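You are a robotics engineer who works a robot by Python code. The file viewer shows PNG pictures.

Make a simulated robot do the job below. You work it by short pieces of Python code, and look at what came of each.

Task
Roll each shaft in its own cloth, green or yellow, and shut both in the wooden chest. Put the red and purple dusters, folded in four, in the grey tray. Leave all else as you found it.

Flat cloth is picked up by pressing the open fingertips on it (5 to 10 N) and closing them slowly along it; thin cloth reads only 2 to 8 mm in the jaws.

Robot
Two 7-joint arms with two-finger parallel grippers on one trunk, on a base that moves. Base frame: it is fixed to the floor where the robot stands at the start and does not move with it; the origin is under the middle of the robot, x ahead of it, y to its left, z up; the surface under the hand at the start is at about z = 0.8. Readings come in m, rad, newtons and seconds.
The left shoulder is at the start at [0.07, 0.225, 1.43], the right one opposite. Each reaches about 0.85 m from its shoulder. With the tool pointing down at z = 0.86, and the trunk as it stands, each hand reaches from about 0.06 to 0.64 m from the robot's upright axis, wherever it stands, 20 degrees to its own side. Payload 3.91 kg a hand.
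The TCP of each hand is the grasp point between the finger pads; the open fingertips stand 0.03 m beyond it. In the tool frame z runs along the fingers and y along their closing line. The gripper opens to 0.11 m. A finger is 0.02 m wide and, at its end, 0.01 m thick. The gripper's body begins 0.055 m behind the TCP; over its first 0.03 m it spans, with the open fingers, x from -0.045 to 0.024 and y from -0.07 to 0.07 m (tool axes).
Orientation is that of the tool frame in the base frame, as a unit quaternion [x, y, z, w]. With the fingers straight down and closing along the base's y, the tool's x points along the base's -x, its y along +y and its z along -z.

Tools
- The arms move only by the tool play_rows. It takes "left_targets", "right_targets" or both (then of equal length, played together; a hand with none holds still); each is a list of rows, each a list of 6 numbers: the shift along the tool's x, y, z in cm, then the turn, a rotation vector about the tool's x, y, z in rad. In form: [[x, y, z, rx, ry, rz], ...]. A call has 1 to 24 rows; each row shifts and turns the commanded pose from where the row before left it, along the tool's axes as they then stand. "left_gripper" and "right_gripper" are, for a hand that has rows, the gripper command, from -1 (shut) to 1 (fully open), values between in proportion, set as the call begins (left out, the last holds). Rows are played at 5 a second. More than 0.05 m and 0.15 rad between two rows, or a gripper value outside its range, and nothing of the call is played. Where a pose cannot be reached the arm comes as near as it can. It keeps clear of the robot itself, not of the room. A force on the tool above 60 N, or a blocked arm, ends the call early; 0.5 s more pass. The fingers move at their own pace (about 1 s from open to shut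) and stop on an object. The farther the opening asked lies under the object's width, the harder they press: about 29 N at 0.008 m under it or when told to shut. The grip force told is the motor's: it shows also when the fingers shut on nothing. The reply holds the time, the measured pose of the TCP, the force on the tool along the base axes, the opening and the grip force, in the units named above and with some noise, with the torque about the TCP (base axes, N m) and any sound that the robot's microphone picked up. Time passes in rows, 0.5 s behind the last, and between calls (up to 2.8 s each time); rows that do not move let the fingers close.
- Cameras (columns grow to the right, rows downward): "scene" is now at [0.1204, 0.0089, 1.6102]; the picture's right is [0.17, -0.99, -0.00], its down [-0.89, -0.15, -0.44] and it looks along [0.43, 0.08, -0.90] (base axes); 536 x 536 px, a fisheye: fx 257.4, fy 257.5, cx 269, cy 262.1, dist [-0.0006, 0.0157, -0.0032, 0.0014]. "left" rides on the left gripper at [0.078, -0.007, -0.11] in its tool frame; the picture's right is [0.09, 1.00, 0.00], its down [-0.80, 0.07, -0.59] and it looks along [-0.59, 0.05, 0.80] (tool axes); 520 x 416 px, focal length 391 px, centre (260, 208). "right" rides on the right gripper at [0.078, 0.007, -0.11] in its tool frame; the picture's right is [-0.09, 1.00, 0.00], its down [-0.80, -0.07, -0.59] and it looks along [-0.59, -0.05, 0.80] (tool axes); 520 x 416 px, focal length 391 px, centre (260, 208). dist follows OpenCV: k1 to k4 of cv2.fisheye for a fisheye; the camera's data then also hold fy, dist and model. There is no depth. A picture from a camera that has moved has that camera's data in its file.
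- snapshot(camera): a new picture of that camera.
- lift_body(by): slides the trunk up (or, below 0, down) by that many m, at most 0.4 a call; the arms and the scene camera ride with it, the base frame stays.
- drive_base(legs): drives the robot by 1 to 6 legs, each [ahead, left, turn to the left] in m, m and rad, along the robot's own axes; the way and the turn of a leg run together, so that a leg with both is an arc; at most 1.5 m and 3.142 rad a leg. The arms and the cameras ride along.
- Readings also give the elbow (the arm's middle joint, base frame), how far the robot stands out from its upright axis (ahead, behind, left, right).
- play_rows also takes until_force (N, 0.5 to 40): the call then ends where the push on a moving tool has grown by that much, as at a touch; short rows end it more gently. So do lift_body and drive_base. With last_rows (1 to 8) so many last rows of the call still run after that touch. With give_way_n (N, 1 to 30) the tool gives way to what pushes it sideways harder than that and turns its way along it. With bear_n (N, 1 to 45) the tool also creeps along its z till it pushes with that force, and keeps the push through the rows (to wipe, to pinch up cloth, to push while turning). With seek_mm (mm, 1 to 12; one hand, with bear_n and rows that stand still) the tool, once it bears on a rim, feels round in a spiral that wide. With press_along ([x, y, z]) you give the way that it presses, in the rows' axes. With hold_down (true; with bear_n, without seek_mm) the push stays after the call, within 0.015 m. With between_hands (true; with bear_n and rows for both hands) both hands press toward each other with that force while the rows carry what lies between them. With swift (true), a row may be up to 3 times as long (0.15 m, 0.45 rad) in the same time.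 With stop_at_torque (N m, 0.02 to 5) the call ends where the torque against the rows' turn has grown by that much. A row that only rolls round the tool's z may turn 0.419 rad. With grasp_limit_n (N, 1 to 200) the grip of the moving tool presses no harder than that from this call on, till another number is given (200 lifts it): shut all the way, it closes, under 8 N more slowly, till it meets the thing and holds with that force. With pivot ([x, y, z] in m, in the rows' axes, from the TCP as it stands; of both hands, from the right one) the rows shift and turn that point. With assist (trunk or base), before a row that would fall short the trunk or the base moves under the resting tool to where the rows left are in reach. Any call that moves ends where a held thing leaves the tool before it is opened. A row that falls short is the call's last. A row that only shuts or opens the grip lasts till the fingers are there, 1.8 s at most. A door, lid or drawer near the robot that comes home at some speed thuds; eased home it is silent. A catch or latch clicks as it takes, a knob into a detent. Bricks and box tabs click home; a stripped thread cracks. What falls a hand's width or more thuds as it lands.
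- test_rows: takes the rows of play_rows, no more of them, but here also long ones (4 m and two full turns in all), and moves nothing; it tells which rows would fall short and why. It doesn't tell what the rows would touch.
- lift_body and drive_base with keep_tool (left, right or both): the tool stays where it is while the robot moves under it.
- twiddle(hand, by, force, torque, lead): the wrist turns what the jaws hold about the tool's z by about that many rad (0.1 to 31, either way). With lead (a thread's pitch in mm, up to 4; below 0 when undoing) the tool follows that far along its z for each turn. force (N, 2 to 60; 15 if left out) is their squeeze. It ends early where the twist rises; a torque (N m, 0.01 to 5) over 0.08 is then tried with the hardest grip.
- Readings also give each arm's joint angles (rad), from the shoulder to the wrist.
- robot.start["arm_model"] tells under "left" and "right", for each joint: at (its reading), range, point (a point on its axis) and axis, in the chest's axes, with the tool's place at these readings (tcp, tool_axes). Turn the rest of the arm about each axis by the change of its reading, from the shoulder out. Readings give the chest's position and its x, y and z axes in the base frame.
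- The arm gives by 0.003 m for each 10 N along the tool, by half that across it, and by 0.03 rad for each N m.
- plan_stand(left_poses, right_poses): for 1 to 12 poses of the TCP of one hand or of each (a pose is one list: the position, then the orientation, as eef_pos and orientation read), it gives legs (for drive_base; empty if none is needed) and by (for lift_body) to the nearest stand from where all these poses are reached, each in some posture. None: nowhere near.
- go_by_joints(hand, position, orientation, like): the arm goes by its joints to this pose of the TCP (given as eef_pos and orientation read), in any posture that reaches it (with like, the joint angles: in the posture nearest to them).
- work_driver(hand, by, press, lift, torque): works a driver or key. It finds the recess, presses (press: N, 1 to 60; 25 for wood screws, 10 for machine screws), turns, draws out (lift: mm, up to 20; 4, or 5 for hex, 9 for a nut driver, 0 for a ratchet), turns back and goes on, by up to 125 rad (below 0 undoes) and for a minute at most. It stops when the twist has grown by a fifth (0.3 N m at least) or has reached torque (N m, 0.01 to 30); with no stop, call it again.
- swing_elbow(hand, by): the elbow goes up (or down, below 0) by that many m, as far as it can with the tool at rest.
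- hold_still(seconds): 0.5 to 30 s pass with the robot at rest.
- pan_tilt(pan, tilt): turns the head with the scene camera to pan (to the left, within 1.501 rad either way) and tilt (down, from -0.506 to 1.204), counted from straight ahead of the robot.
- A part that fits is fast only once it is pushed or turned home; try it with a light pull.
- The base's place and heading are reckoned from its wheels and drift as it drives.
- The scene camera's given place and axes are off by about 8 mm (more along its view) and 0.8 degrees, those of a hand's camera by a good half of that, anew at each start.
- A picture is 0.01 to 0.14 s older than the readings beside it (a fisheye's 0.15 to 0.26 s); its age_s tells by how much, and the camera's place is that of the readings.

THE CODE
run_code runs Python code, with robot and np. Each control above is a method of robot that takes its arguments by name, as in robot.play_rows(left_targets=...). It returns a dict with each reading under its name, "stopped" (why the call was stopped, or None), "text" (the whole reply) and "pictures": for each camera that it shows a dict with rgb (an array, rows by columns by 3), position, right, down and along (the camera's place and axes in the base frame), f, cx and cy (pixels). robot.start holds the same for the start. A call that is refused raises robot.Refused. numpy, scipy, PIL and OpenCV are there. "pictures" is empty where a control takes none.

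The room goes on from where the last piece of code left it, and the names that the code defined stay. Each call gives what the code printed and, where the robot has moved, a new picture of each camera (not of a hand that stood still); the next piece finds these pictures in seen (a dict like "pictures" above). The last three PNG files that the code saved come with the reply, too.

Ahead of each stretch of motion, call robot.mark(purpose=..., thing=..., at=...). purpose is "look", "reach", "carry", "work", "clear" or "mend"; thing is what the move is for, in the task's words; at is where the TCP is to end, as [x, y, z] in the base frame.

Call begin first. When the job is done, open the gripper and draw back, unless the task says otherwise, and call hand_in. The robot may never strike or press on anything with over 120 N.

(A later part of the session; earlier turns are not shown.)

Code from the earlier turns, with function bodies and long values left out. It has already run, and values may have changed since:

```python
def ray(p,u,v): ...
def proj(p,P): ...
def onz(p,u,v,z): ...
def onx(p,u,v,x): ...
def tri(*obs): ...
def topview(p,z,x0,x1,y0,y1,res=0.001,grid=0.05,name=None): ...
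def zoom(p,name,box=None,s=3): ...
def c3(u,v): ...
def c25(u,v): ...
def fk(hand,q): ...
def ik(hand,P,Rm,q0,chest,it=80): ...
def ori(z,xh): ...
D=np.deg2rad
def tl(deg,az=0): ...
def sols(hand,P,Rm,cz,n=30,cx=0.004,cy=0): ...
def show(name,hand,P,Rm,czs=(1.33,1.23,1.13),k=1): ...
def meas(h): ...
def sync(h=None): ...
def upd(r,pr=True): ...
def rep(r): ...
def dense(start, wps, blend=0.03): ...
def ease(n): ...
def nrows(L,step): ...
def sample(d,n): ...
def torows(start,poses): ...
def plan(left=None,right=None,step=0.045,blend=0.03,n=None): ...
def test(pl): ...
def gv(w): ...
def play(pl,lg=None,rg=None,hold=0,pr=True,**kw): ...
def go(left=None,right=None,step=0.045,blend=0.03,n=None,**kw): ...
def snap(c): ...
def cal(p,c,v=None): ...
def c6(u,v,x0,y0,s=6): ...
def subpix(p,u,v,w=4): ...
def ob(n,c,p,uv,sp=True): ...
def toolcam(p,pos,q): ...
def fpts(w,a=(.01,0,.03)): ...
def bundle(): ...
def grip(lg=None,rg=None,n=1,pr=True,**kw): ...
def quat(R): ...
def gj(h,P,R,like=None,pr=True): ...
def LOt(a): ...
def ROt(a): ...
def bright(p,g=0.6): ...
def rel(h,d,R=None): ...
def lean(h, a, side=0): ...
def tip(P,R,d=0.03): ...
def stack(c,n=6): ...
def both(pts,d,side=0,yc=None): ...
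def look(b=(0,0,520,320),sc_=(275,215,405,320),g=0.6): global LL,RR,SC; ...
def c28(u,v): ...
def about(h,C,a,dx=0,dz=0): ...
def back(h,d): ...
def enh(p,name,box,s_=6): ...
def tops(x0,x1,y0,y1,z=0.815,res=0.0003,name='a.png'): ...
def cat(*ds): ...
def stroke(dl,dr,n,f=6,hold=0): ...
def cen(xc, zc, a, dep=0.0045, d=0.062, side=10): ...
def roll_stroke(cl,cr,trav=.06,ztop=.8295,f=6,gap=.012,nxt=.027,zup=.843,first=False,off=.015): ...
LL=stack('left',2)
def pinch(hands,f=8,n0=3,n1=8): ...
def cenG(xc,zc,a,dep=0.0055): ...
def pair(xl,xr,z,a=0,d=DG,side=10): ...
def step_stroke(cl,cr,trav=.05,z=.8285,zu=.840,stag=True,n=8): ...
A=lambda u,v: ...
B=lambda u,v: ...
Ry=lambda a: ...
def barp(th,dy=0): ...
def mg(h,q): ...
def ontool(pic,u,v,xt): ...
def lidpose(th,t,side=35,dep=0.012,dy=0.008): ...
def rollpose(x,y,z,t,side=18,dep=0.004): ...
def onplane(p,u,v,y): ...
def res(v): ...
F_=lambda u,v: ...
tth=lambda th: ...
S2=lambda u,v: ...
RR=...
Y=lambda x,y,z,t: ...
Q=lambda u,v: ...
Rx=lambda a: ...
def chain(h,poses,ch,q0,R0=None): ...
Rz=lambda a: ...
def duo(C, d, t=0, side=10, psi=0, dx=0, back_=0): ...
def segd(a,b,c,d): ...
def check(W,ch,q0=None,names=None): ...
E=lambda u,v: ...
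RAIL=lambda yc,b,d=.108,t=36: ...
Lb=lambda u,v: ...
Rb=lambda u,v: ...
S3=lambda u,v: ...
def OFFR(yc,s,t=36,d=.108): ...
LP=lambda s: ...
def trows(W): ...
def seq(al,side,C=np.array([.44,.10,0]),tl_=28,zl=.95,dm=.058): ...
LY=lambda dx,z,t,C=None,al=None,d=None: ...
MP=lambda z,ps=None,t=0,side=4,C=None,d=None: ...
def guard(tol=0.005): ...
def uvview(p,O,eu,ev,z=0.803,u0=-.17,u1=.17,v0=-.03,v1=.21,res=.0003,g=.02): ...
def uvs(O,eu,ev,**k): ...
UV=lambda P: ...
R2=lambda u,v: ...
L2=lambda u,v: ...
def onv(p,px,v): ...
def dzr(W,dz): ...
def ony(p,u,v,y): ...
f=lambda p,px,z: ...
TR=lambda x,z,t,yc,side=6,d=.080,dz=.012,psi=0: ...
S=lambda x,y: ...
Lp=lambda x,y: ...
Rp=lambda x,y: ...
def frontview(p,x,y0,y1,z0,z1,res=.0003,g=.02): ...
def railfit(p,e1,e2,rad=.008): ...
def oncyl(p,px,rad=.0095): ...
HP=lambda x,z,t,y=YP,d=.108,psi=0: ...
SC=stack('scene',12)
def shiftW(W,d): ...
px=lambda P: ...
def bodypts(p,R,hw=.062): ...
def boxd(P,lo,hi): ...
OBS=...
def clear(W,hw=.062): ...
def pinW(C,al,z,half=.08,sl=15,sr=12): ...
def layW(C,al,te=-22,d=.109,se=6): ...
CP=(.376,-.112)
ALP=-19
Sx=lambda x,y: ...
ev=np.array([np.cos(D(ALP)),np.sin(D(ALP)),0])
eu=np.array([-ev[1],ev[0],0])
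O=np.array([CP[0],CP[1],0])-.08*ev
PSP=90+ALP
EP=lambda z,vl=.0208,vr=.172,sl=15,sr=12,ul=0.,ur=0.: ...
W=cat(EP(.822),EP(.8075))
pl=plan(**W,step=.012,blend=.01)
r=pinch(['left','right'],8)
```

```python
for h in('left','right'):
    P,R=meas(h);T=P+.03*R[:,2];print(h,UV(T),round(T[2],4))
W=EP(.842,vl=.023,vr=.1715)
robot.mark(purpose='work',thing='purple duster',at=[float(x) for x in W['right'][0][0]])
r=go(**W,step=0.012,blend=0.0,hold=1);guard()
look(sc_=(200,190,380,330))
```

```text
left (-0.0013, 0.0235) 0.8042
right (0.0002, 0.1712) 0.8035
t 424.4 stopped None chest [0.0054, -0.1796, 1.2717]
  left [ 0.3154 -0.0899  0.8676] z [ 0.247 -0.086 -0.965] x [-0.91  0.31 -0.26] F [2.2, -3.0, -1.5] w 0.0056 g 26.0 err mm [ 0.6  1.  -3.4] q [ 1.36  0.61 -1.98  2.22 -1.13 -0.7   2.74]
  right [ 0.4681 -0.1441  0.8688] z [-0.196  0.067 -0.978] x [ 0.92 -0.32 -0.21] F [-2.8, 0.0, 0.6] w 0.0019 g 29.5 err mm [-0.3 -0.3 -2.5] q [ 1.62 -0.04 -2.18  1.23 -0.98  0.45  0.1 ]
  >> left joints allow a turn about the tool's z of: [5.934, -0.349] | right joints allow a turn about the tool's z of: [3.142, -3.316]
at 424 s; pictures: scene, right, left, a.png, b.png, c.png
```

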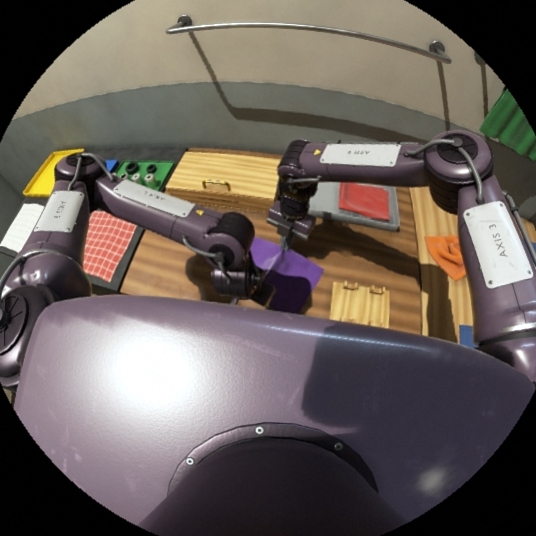

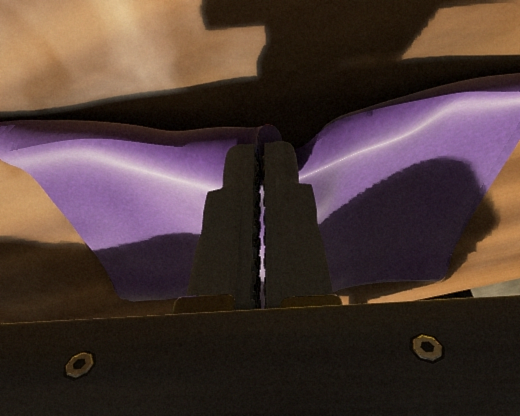

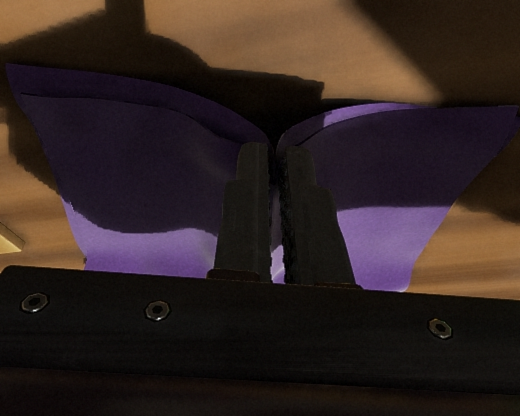

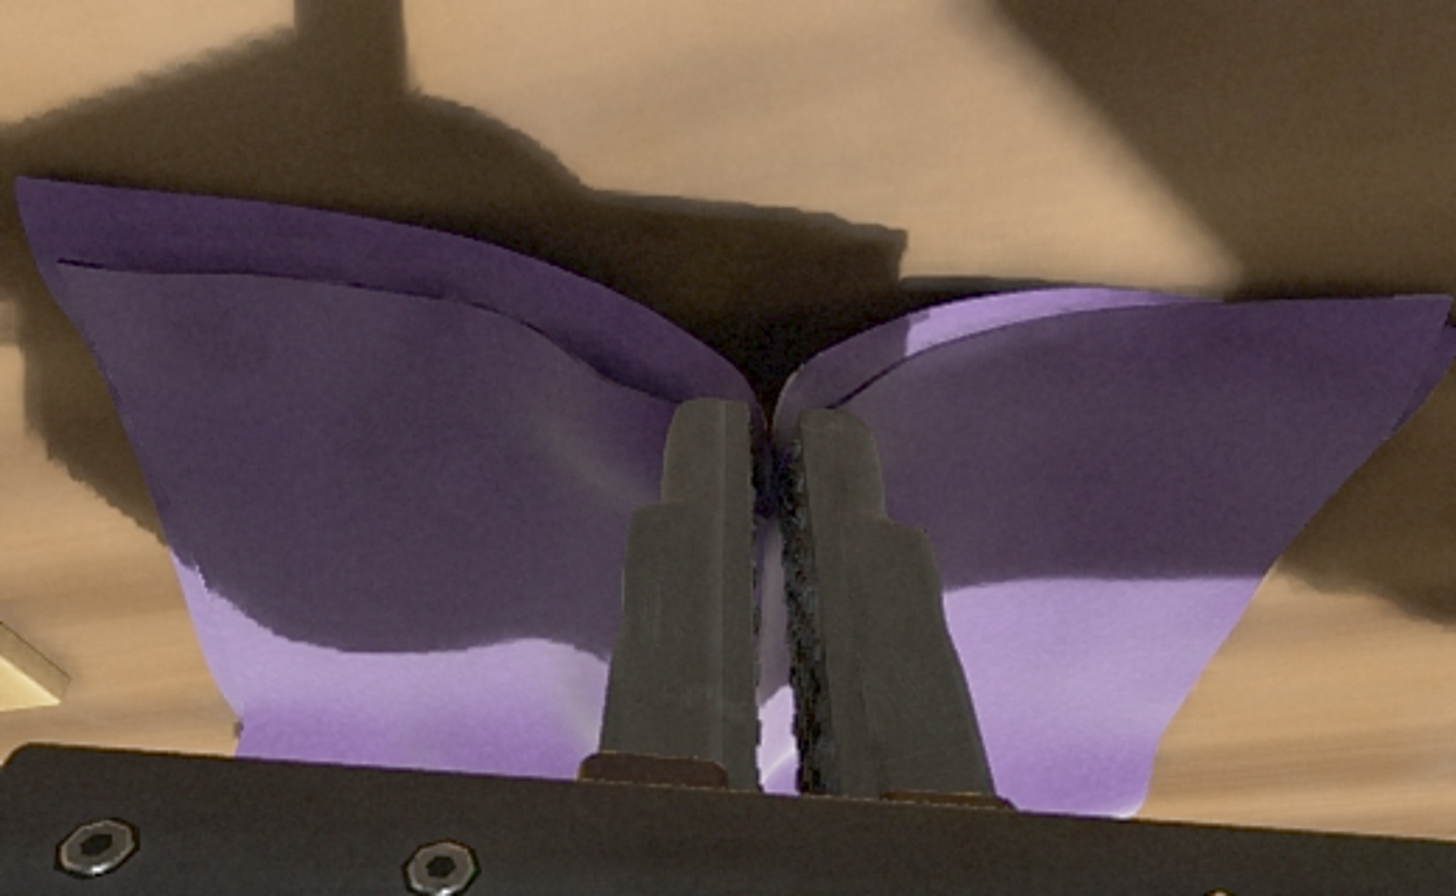

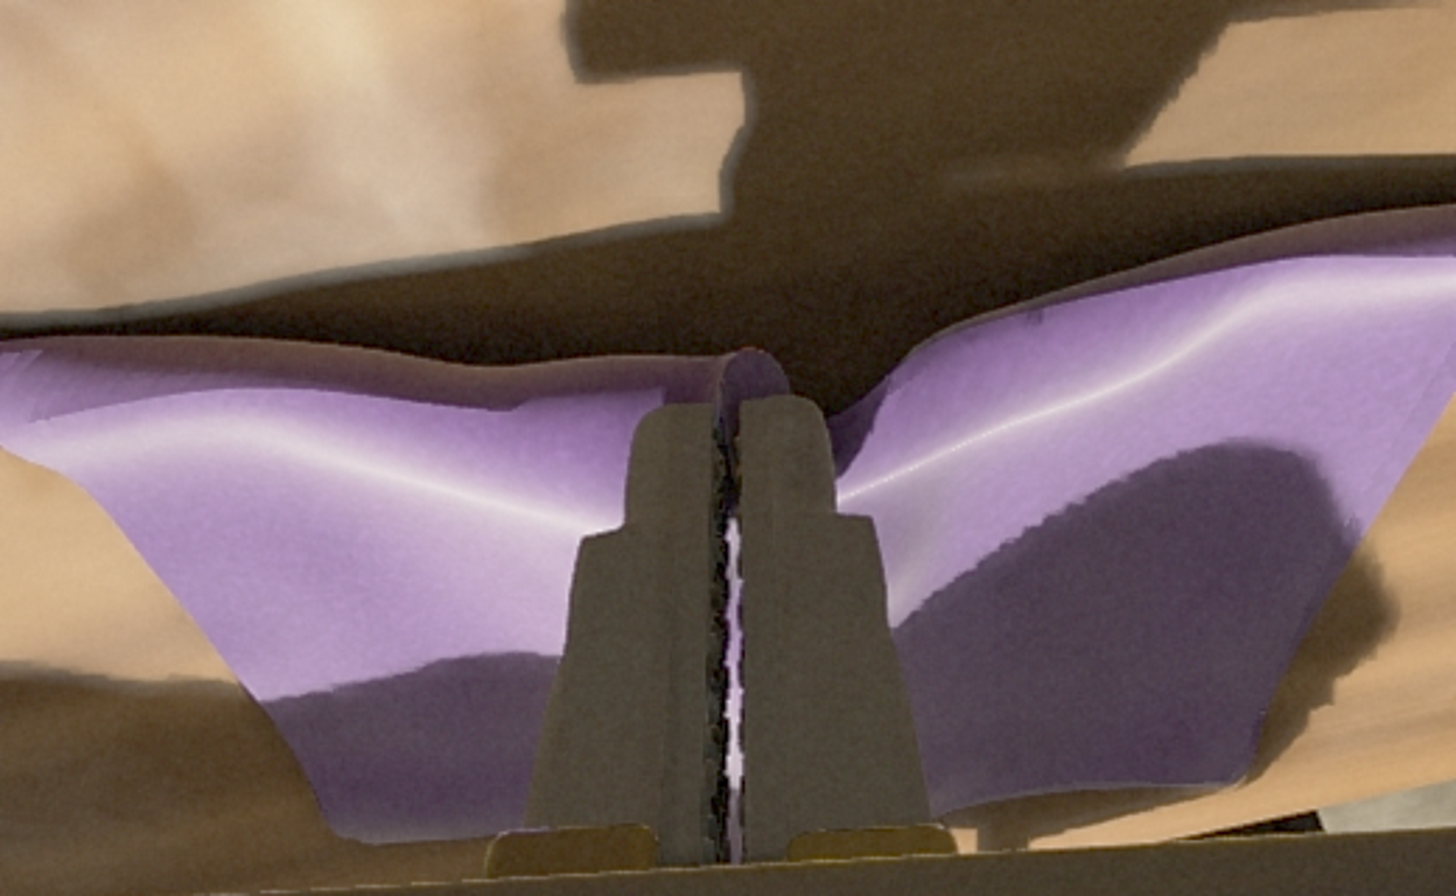

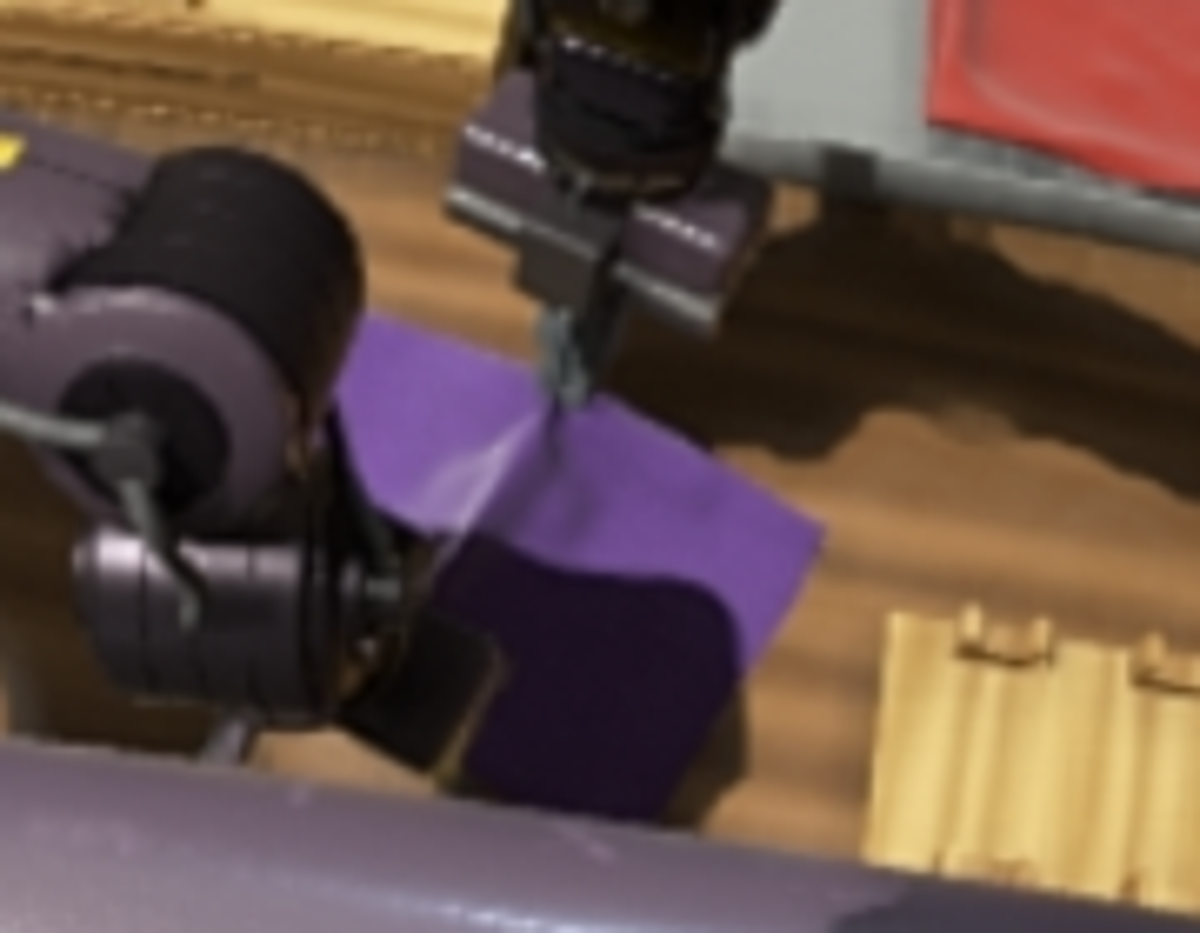

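```python
CM=O+.0972*ev;DM=.0742
def MQ(dc,z,ps,t,sl,sr,d=DM,dz=0):
    Cc=CM+np.array([dc[0],dc[1],z]);out={}
    for h,s,sd in(('left',1,sl),('right',-1,sr)):
        out[h]=[tip(Cc+Rz(ps)@np.array([0,s*d,0])+[0,0,s*dz/2],Rz(ps)@lean(h,-t,sd))]
    return out
W=cat(MQ((.005,0),.895,68,0,14,12),MQ((.015,0),.95,58,0,13,11),MQ((.04,-.015),.985,38,6,11,10,.0755),MQ((.075,-.045),1.0,18,14,9,9,.076),MQ((.115,-.085),1.0,0,22,8,8,.076))
pl=plan(**W,step=.025);print(len(pl['left']));r=test(pl)
print([round(float(np.linalg.norm(a[0]+.03*a[1][:,2]-b[0]-.03*b[1][:,2])),3) for a,b in zip(pl['left'],pl['right'])])
if 'every row' in r['text']:
    robot.mark(purpose='work',thing='purple duster',at=[float(x) for x in W['right'][-1][0]])
    r=play(pl,hold=1);guard()
    look(sc_=(250,150,410,290))
```

```text
23
test: every row is in reach
[0.148, 0.148, 0.148, 0.148, 0.148, 0.148, 0.148, 0.148, 0.148, 0.149, 0.15, 0.151, 0.15, 0.15, 0.15, 0.151, 0.151, 0.151, 0.15, 0.151, 0.151, 0.152, 0.152]
t 429.6 stopped None chest [0.0056, -0.181, 1.2727]
  left [ 0.4973 -0.1234  1.024 ] z [ 0.369 -0.147 -0.918] x [ 0.06  0.99 -0.14] F [-0.5, -2.5, -1.1] w 0.0052 g 24.9 err mm [ 1.2 -1.  -3.5] q [ 1.85  0.53 -1.9   1.94 -1.09 -0.19  1.35]
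  right [ 0.4962 -0.2847  1.0243] z [ 0.368  0.148 -0.918] x [ 0.06 -0.99 -0.14] F [1.0, 2.1, 0.1] w 0.0019 g 29.0 err mm [ 0.1 -1.9 -3.2] q [ 1.85  0.73 -1.91  2.03 -1.1  -0.2   1.25]
  >> left joints allow a turn about the tool's z of: [4.712, -1.745] | right joints allow a turn about the tool's z of: [1.745, -4.538]
at 430 s; pictures: scene, right, left, a.png, b.png, c.png
```

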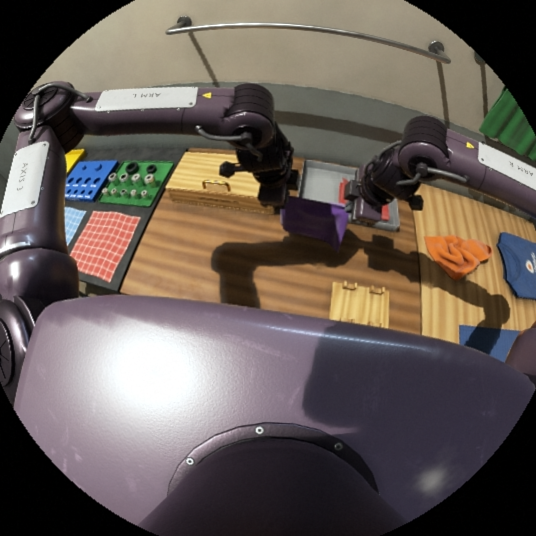

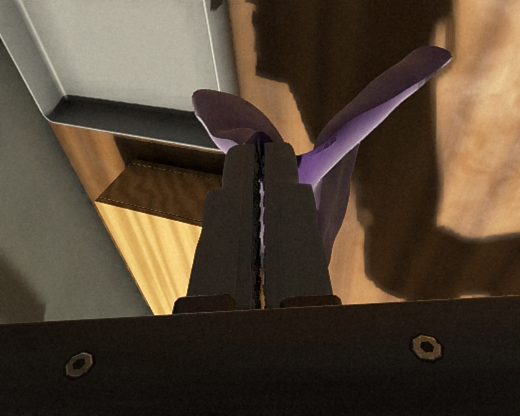

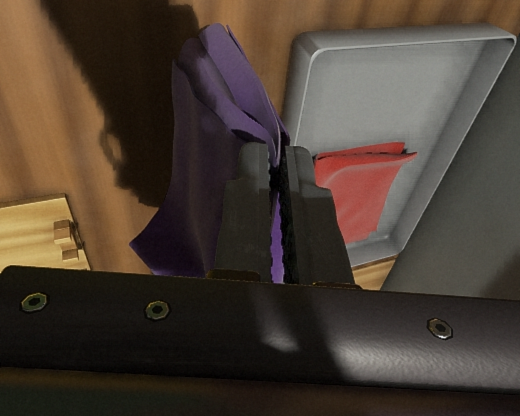

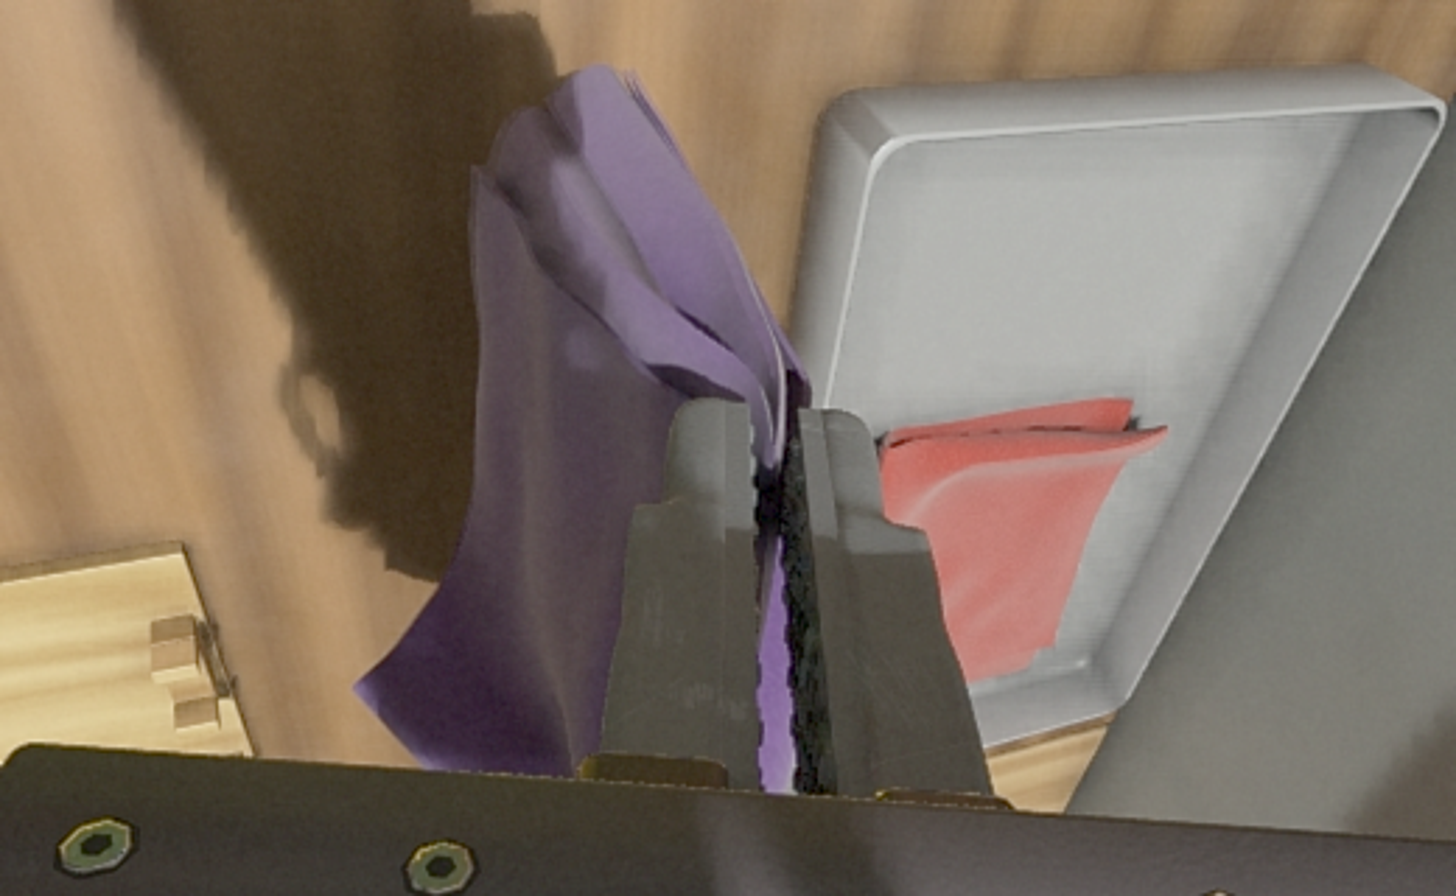

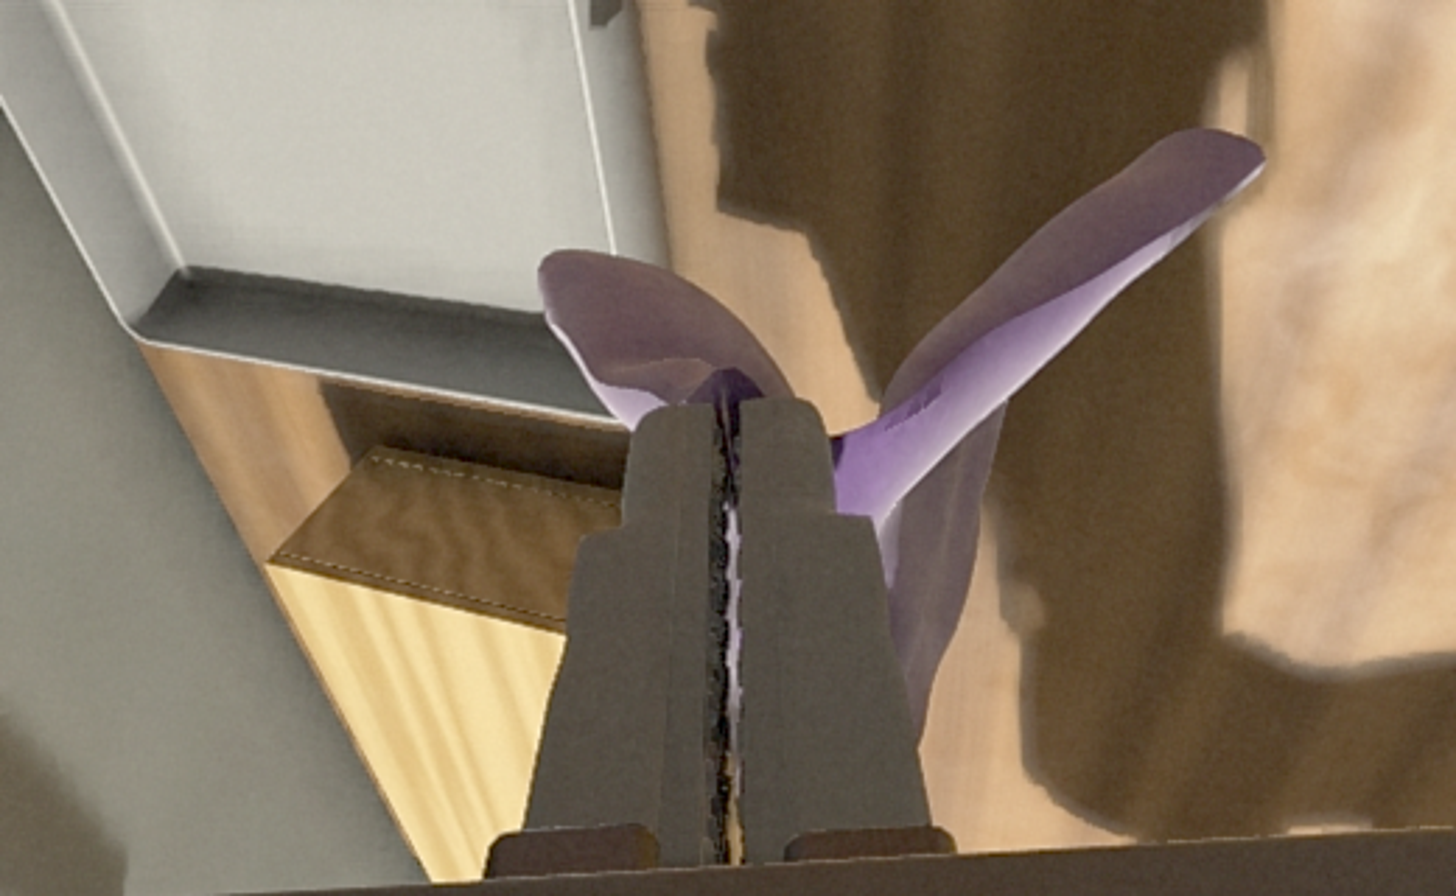

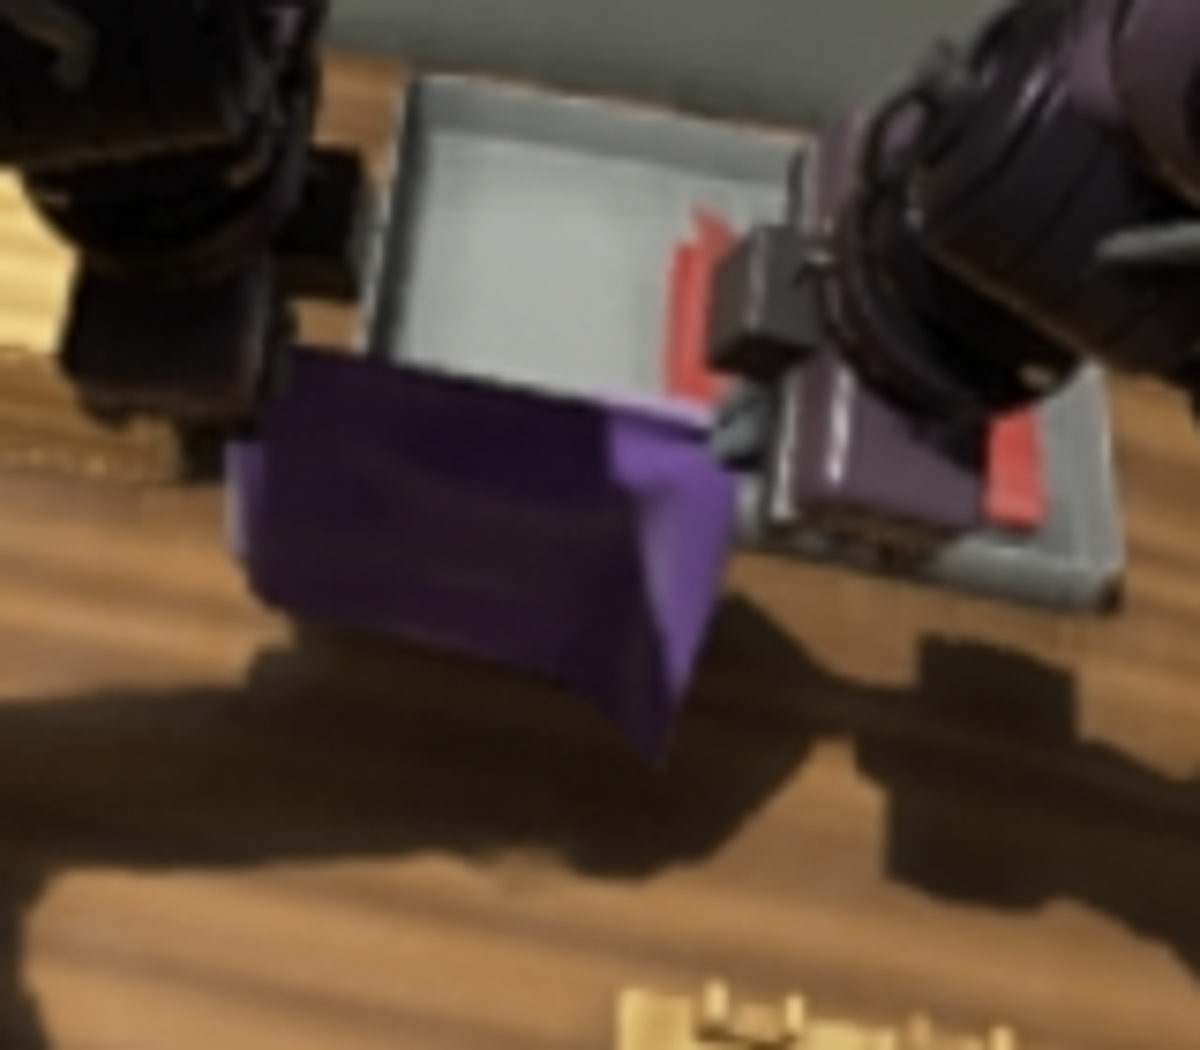

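```python
S=lambda x,y:(SC,250+x/7.5,150+y/7.5)
print('near right corner',tri(Lp(355,688),Rp(1263,155)),tri(Rp(1263,155),S(660,768)),tri(Lp(355,688),S(660,768)))
for h in('left','right'):
    P,R=meas(h);print(h,np.round(P+.03*R[:,2],4))
for y in(-.27,-.28,-.29): print('far right corner',y,np.round(ony(RR,545/2.8,265/2.8,y),3))
for px in[(475,168),(525,108),(600,67),(632,73)]: print('left corners',[np.round(ony(LL,px[0]/2.8,px[1]/2.8,y),3) for y in(-.12,-.13,-.14)])
print(tri(Lp(475,168),S(290,612)),tri(Lp(525,108),S(250,590)),tri(Lp(600,67),S(232,555)))
f=lambda p,px,z:np.round(onz(p,px[0]/2.8,px[1]/2.8,z),3)
print('tray: L rim near-left',f(LL,(885,145),.835),'far-left',f(LL,(1440,108),.835),'R far-left floor',f(RR,(185,268),.803),'rim',f(RR,(135,335),.835),'left floor',f(RR,(540,313),.803))
print('red left edge',f(LL,(888,435),.806),f(LL,(1130,400),.806),'curl',tri(Lp(1166,428),S(700,205)))
```

```text
near right corner (array([ 0.4444, -0.281 ,  0.8887]), [0.001, 0.001]) (array([ 0.446 , -0.28  ,  0.8883]), [0.001, 0.001]) (array([ 0.4441, -0.2782,  0.8919]), [0.0007, 0.0007])
left [ 0.5084 -0.1278  0.9965]
right [ 0.5072 -0.2803  0.9968]
far right corner -0.27 [ 0.57  -0.27   0.936]
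far right corner -0.28 [ 0.56  -0.28   0.952]
far right corner -0.29 [ 0.549 -0.29   0.968]
left corners [array([ 0.484, -0.12 ,  0.912]), array([ 0.488, -0.13 ,  0.89 ]), array([ 0.492, -0.14 ,  0.868])]
left corners [array([ 0.5  , -0.12 ,  0.886]), array([ 0.505, -0.13 ,  0.862]), array([ 0.511, -0.14 ,  0.837])]
left corners [array([ 0.521, -0.12 ,  0.867]), array([ 0.529, -0.13 ,  0.84 ]), array([ 0.537, -0.14 ,  0.813])]
left corners [array([ 0.527, -0.12 ,  0.871]), array([ 0.536, -0.13 ,  0.845]), array([ 0.544, -0.14 ,  0.818])]
(array([ 0.4946, -0.1431,  0.8671]), [0.0032, 0.0032]) (array([ 0.5049, -0.129 ,  0.8653]), [0.0005, 0.0005]) (array([ 0.5215, -0.1206,  0.8634]), [0.0008, 0.0008])
tray: L rim near-left [ 0.616 -0.157  0.835] far-left [ 0.839 -0.158  0.835] R far-left floor [ 0.834 -0.165  0.803] rim [ 0.839 -0.152  0.835] left floor [ 0.666 -0.167  0.803]
red left edge [ 0.661 -0.292  0.806] [ 0.783 -0.295  0.806] curl (array([ 0.7916, -0.2993,  0.8225]), [0.0009, 0.0009])
at 430 s; pictures: none, as the robot has not moved
```

```python
YQ=-.260
TQ=lambda x,z,t,yc=YQ,side=7,dz=0,psi=0:TR(x,z,t,yc,side,.076,dz,psi)
Wa=cat(TQ(.492,.965,14,-.245),TQ(.492,.932,10),TQ(.516,.910,10))
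Wb=cat(TQ(.56,.920,10),TQ(.61,.934,13),TQ(.665,.92,19))
Wc=cat(TQ(.72,.882,26),TQ(.757,.85,31),TQ(.772,.834,33))
Wd=cat(TQ(.772,.88,33))
print(trows(cat(Wa,Wb,Wc,Wd)))
OB0=dict(OBS);OBS['chest']=([.58,-.09,.8],[.775,.28,.884]);print(clear(cat(Wa,Wb,Wc,Wd)))
```

```text
left hand would fall short: row 8, 9, 10 (row 8: joint 3 at its end (1 is at the shoulder); short by 0.006 m and 0.017 rad; another posture of the arm reaches the last pose; with assist the robot looks for a place from which the rows are in reach)
{'chest': 0.026, 'handle': 0.118, 'tray': 0.0, 'rack': 0.102}
at 430 s; pictures: scene
```

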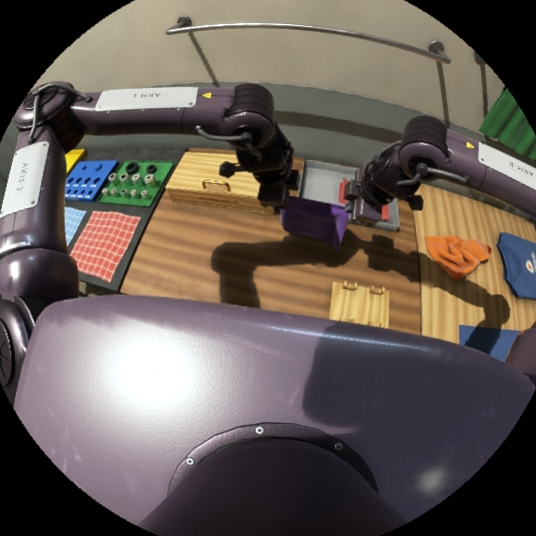

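```python
for dy,dz,te in[(0,0,40),(0,.045,35),(.056,0,33),(.056,0,35),(.056,.045,30),(.075,0,33)]:
    Wc=cat(TQ(.72,.882,te-7),TQ(.757,.85,te-2),TQ(.772,.834,te));Wd=cat(TQ(.776,.88,te))
    print(dy,dz,te,trows(shiftW(cat(Wa,Wb,Wc,Wd),[0,dy,dz]))[:200])
```

```text
0 0 40 left hand would fall short: row 9 (row 9: the arm is stretched; short by 0.006 m and 0.0 rad; another posture of the arm reaches the last pose; with assist the robot looks for a place from which the r
0 0.045 35 every row is in reach
0.056 0 33 every row is in reach
0.056 0 35 every row is in reach
0.056 0.045 30 every row is in reach
0.075 0 33 every row is in reach
at 430 s; pictures: scene
```

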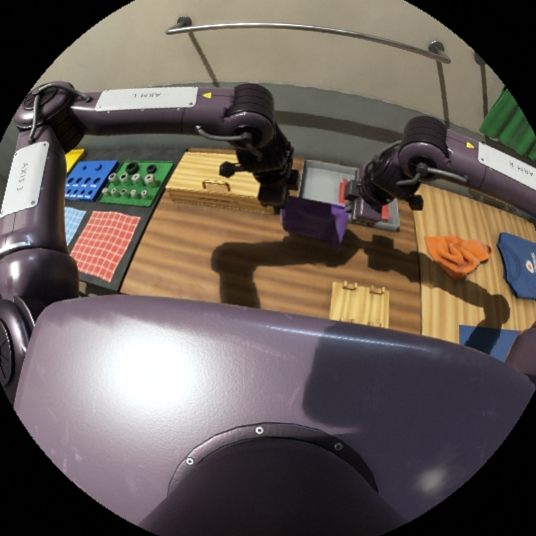

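```python
Wc=cat(TQ(.72,.882,24),TQ(.757,.85,29),TQ(.772,.834,31))
robot.mark(purpose='carry',thing='purple duster',at=[float(x) for x in Wc['right'][-1][0]])
r=upd(robot.drive_base(legs=[[0.0,-0.056,0.0]]),False)
r=upd(robot.lift_body(by=-0.045));sync()
print([l for l in r['text'].split('\n') if 'robot x' in l])
Wa=cat(TQ(.498,.932,13),TQ(.520,.910,10))
print(trows(cat(Wa,Wb,Wc)))
pl=plan(**Wa,step=.014,blend=.012);print(len(pl['left']));r=test(pl)
if 'every row' in r['text']:
    r=play(pl,hold=1);guard()
    look(sc_=(250,140,410,280))
```

```text
t 432.9 stopped None chest [0.0059, -0.2374, 1.2288]
  left [ 0.4976 -0.1798  0.9789] z [ 0.367 -0.141 -0.92 ] x [ 0.05  0.99 -0.13] F [2.5, -4.0, -0.7] w 0.0052 g 25.0 err mm [  1.5 -57.4 -48.6] q [ 1.85  0.52 -1.9   1.94 -1.1  -0.19  1.35]
  right [ 0.4975 -0.3396  0.9793] z [ 0.369  0.145 -0.918] x [ 0.06 -0.99 -0.13] F [-1.4, 0.2, 0.1] w 0.0019 g 28.6 err mm [  1.4 -56.8 -48.2] q [ 1.85  0.72 -1.91  2.03 -1.1  -0.21  1.25]
['robot x, y, heading: [0.0031, -0.2372, 0.017]']
every row is in reach
10
test: every row is in reach
t 435.8 stopped None chest [0.0065, -0.2373, 1.2288]
  left [ 0.5149 -0.1801  0.9396] z [ 0.178 -0.124 -0.976] x [ 0.03  0.99 -0.12] F [-1.2, -2.9, -0.5] w 0.0052 g 25.2 err mm [0.1 0.2 0.3] q [ 1.76  0.43 -1.91  1.69 -1.11  0.01  1.23]
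  right [ 0.5153 -0.3392  0.9397] z [ 0.178  0.126 -0.976] x [ 0.03 -0.99 -0.12] F [0.9, 0.5, 1.0] w 0.0019 g 29.1 err mm [0.5 0.5 0.4] q [ 1.76  0.61 -1.92  1.78 -1.12 -0.01  1.16]
  >> left joints allow a turn about the tool's z of: [4.538, -1.92] | right joints allow a turn about the tool's z of: [1.92, -4.363]
at 436 s; pictures: scene, right, left, a.png, b.png, c.png
```

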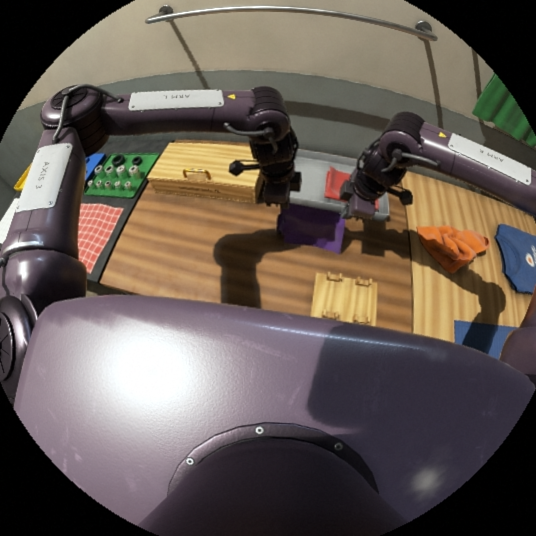

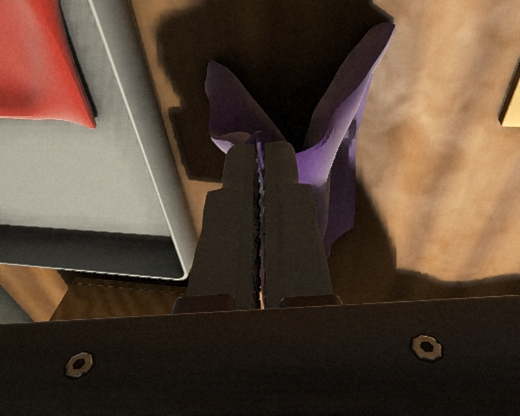

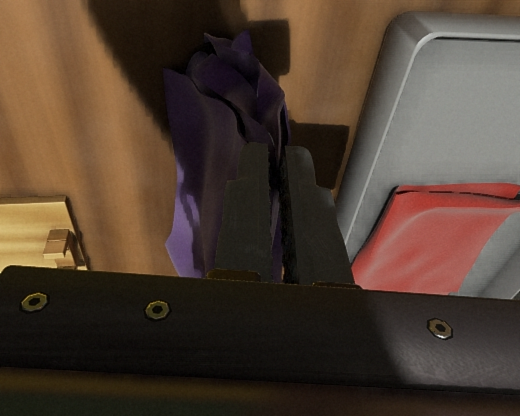

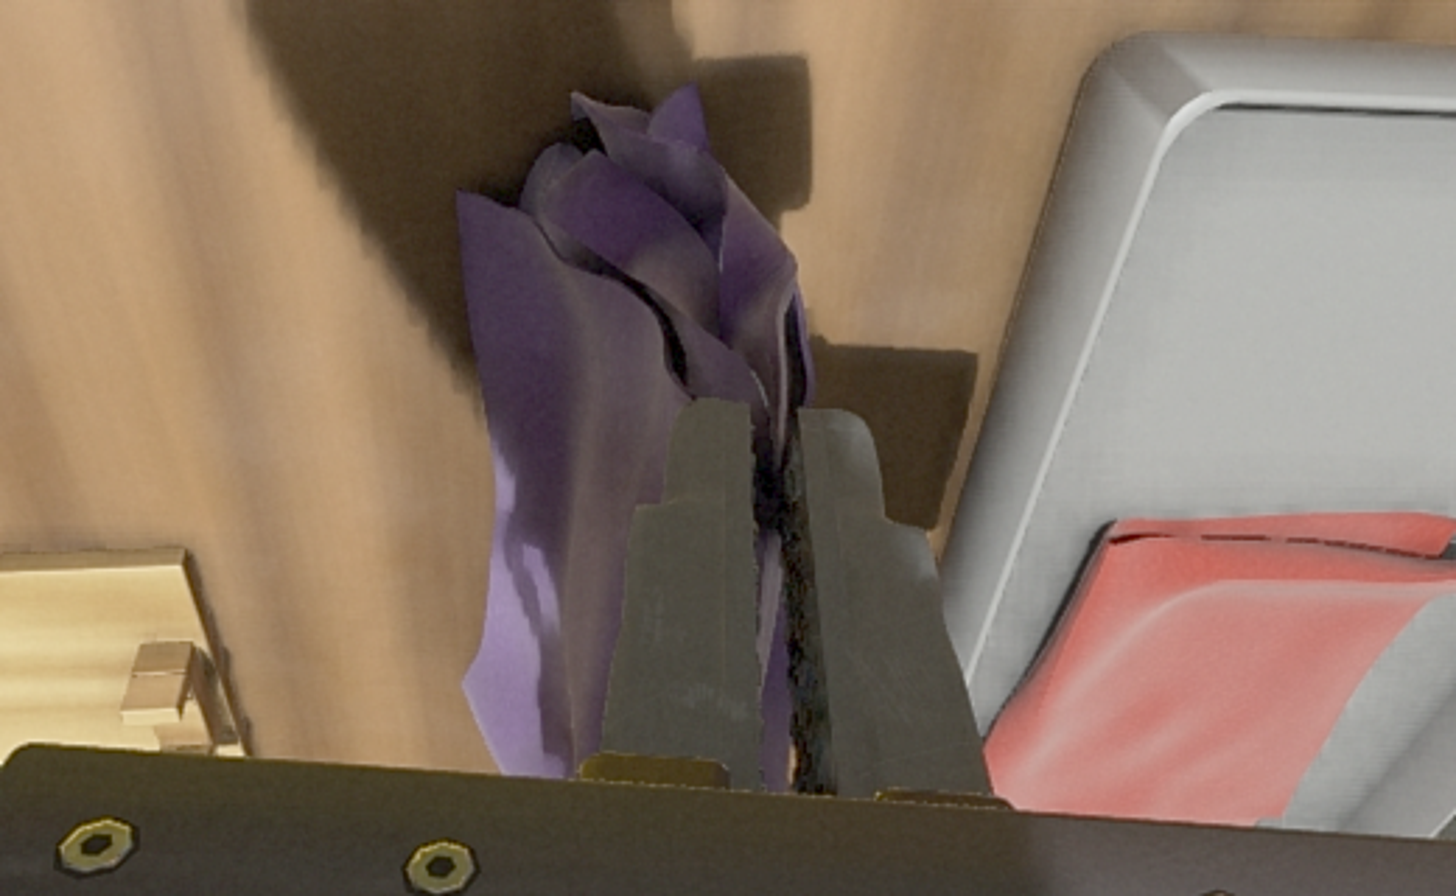

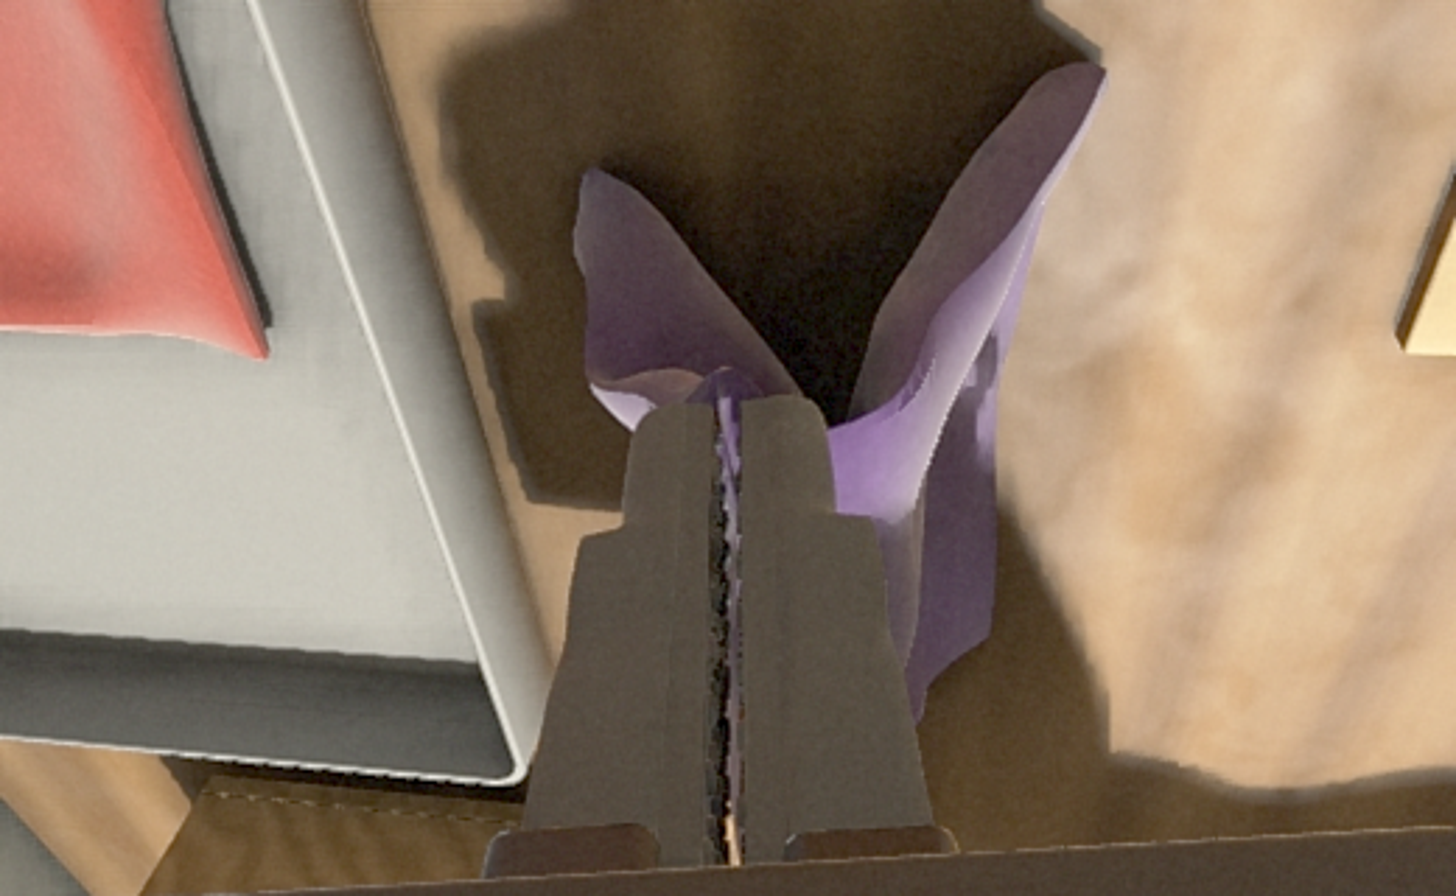

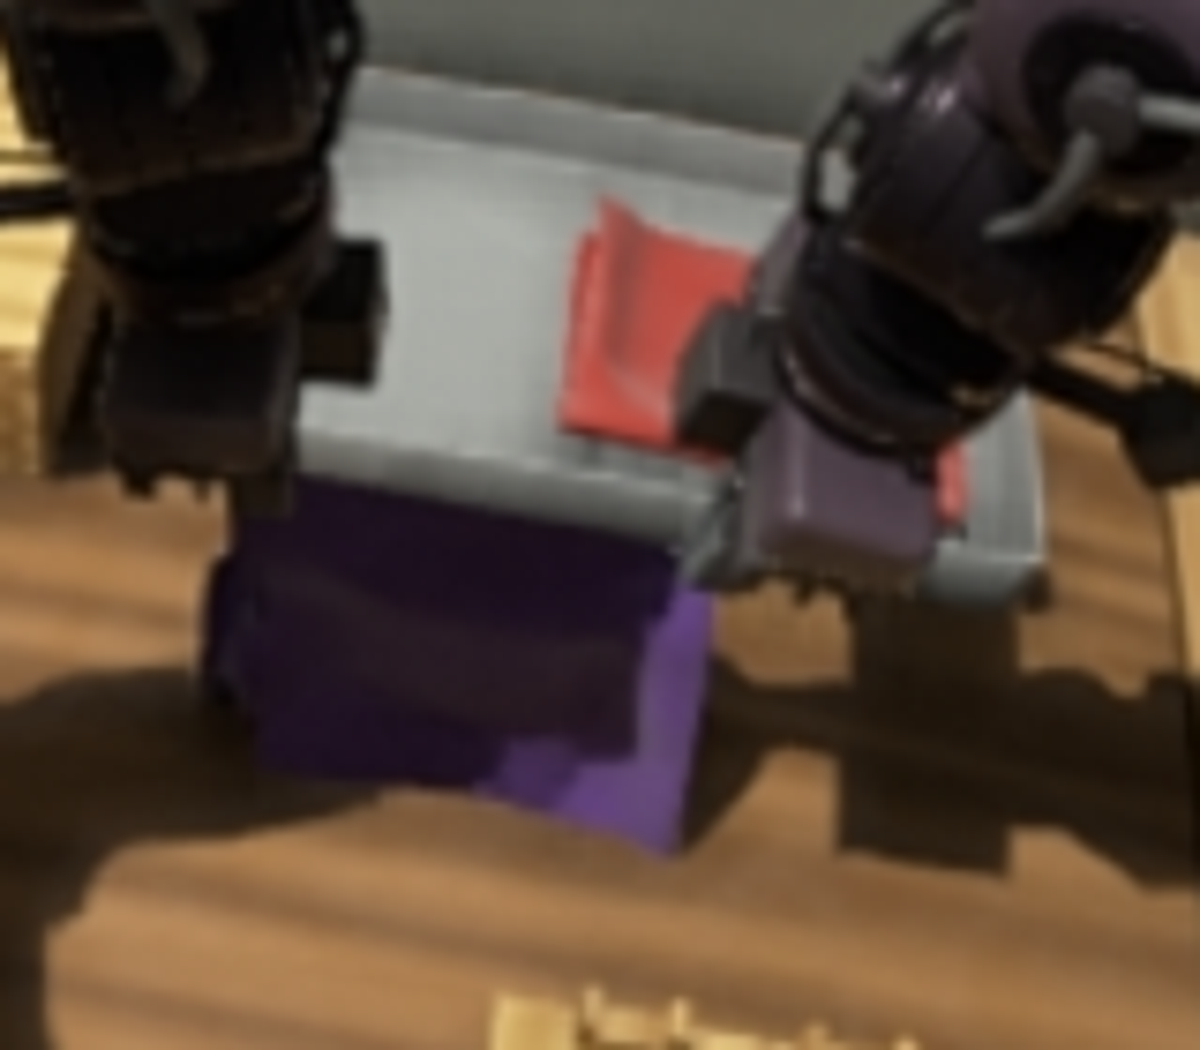

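```python
print(np.round(onz(*Rp(595,170),.803),3),np.round(onz(*Rp(1100,68),.803),3))
Wb=cat(TQ(.55,.926,10),TQ(.60,.932,12),TQ(.675,.915,19))
pl=plan(**Wb,step=.016,blend=.015);print(len(pl['left']));r=test(pl)
if 'every row' in r['text']:
    r=play(pl,hold=1);guard()
    look(sc_=(250,120,410,260))
```

```text
[ 0.568 -0.331  0.803] [ 0.467 -0.349  0.803]
13
test: every row is in reach
t 438.7 stopped None chest [0.0078, -0.2374, 1.2275]
  left [ 0.6655 -0.18    0.9426] z [ 0.32  -0.122 -0.939] x [ 0.04  0.99 -0.11] F [-2.1, -2.4, 0.1] w 0.0052 g 24.7 err mm [ 0.2  0.3 -0.6] q [ 1.72  0.2  -1.99  1.1  -0.98  0.11  0.94]
  right [ 0.6663 -0.3392  0.9428] z [ 0.32   0.127 -0.939] x [ 0.04 -0.99 -0.12] F [-1.5, 1.1, -0.7] w 0.0019 g 28.8 err mm [ 1.   0.5 -0.4] q [ 1.72  0.37 -1.96  1.2  -0.98  0.08  0.88]
  >> left joints allow a turn about the tool's z of: [4.363, -4.887] | right joints allow a turn about the tool's z of: [2.443, -4.189]
at 439 s; pictures: scene, right, left, a.png, b.png, c.png
```

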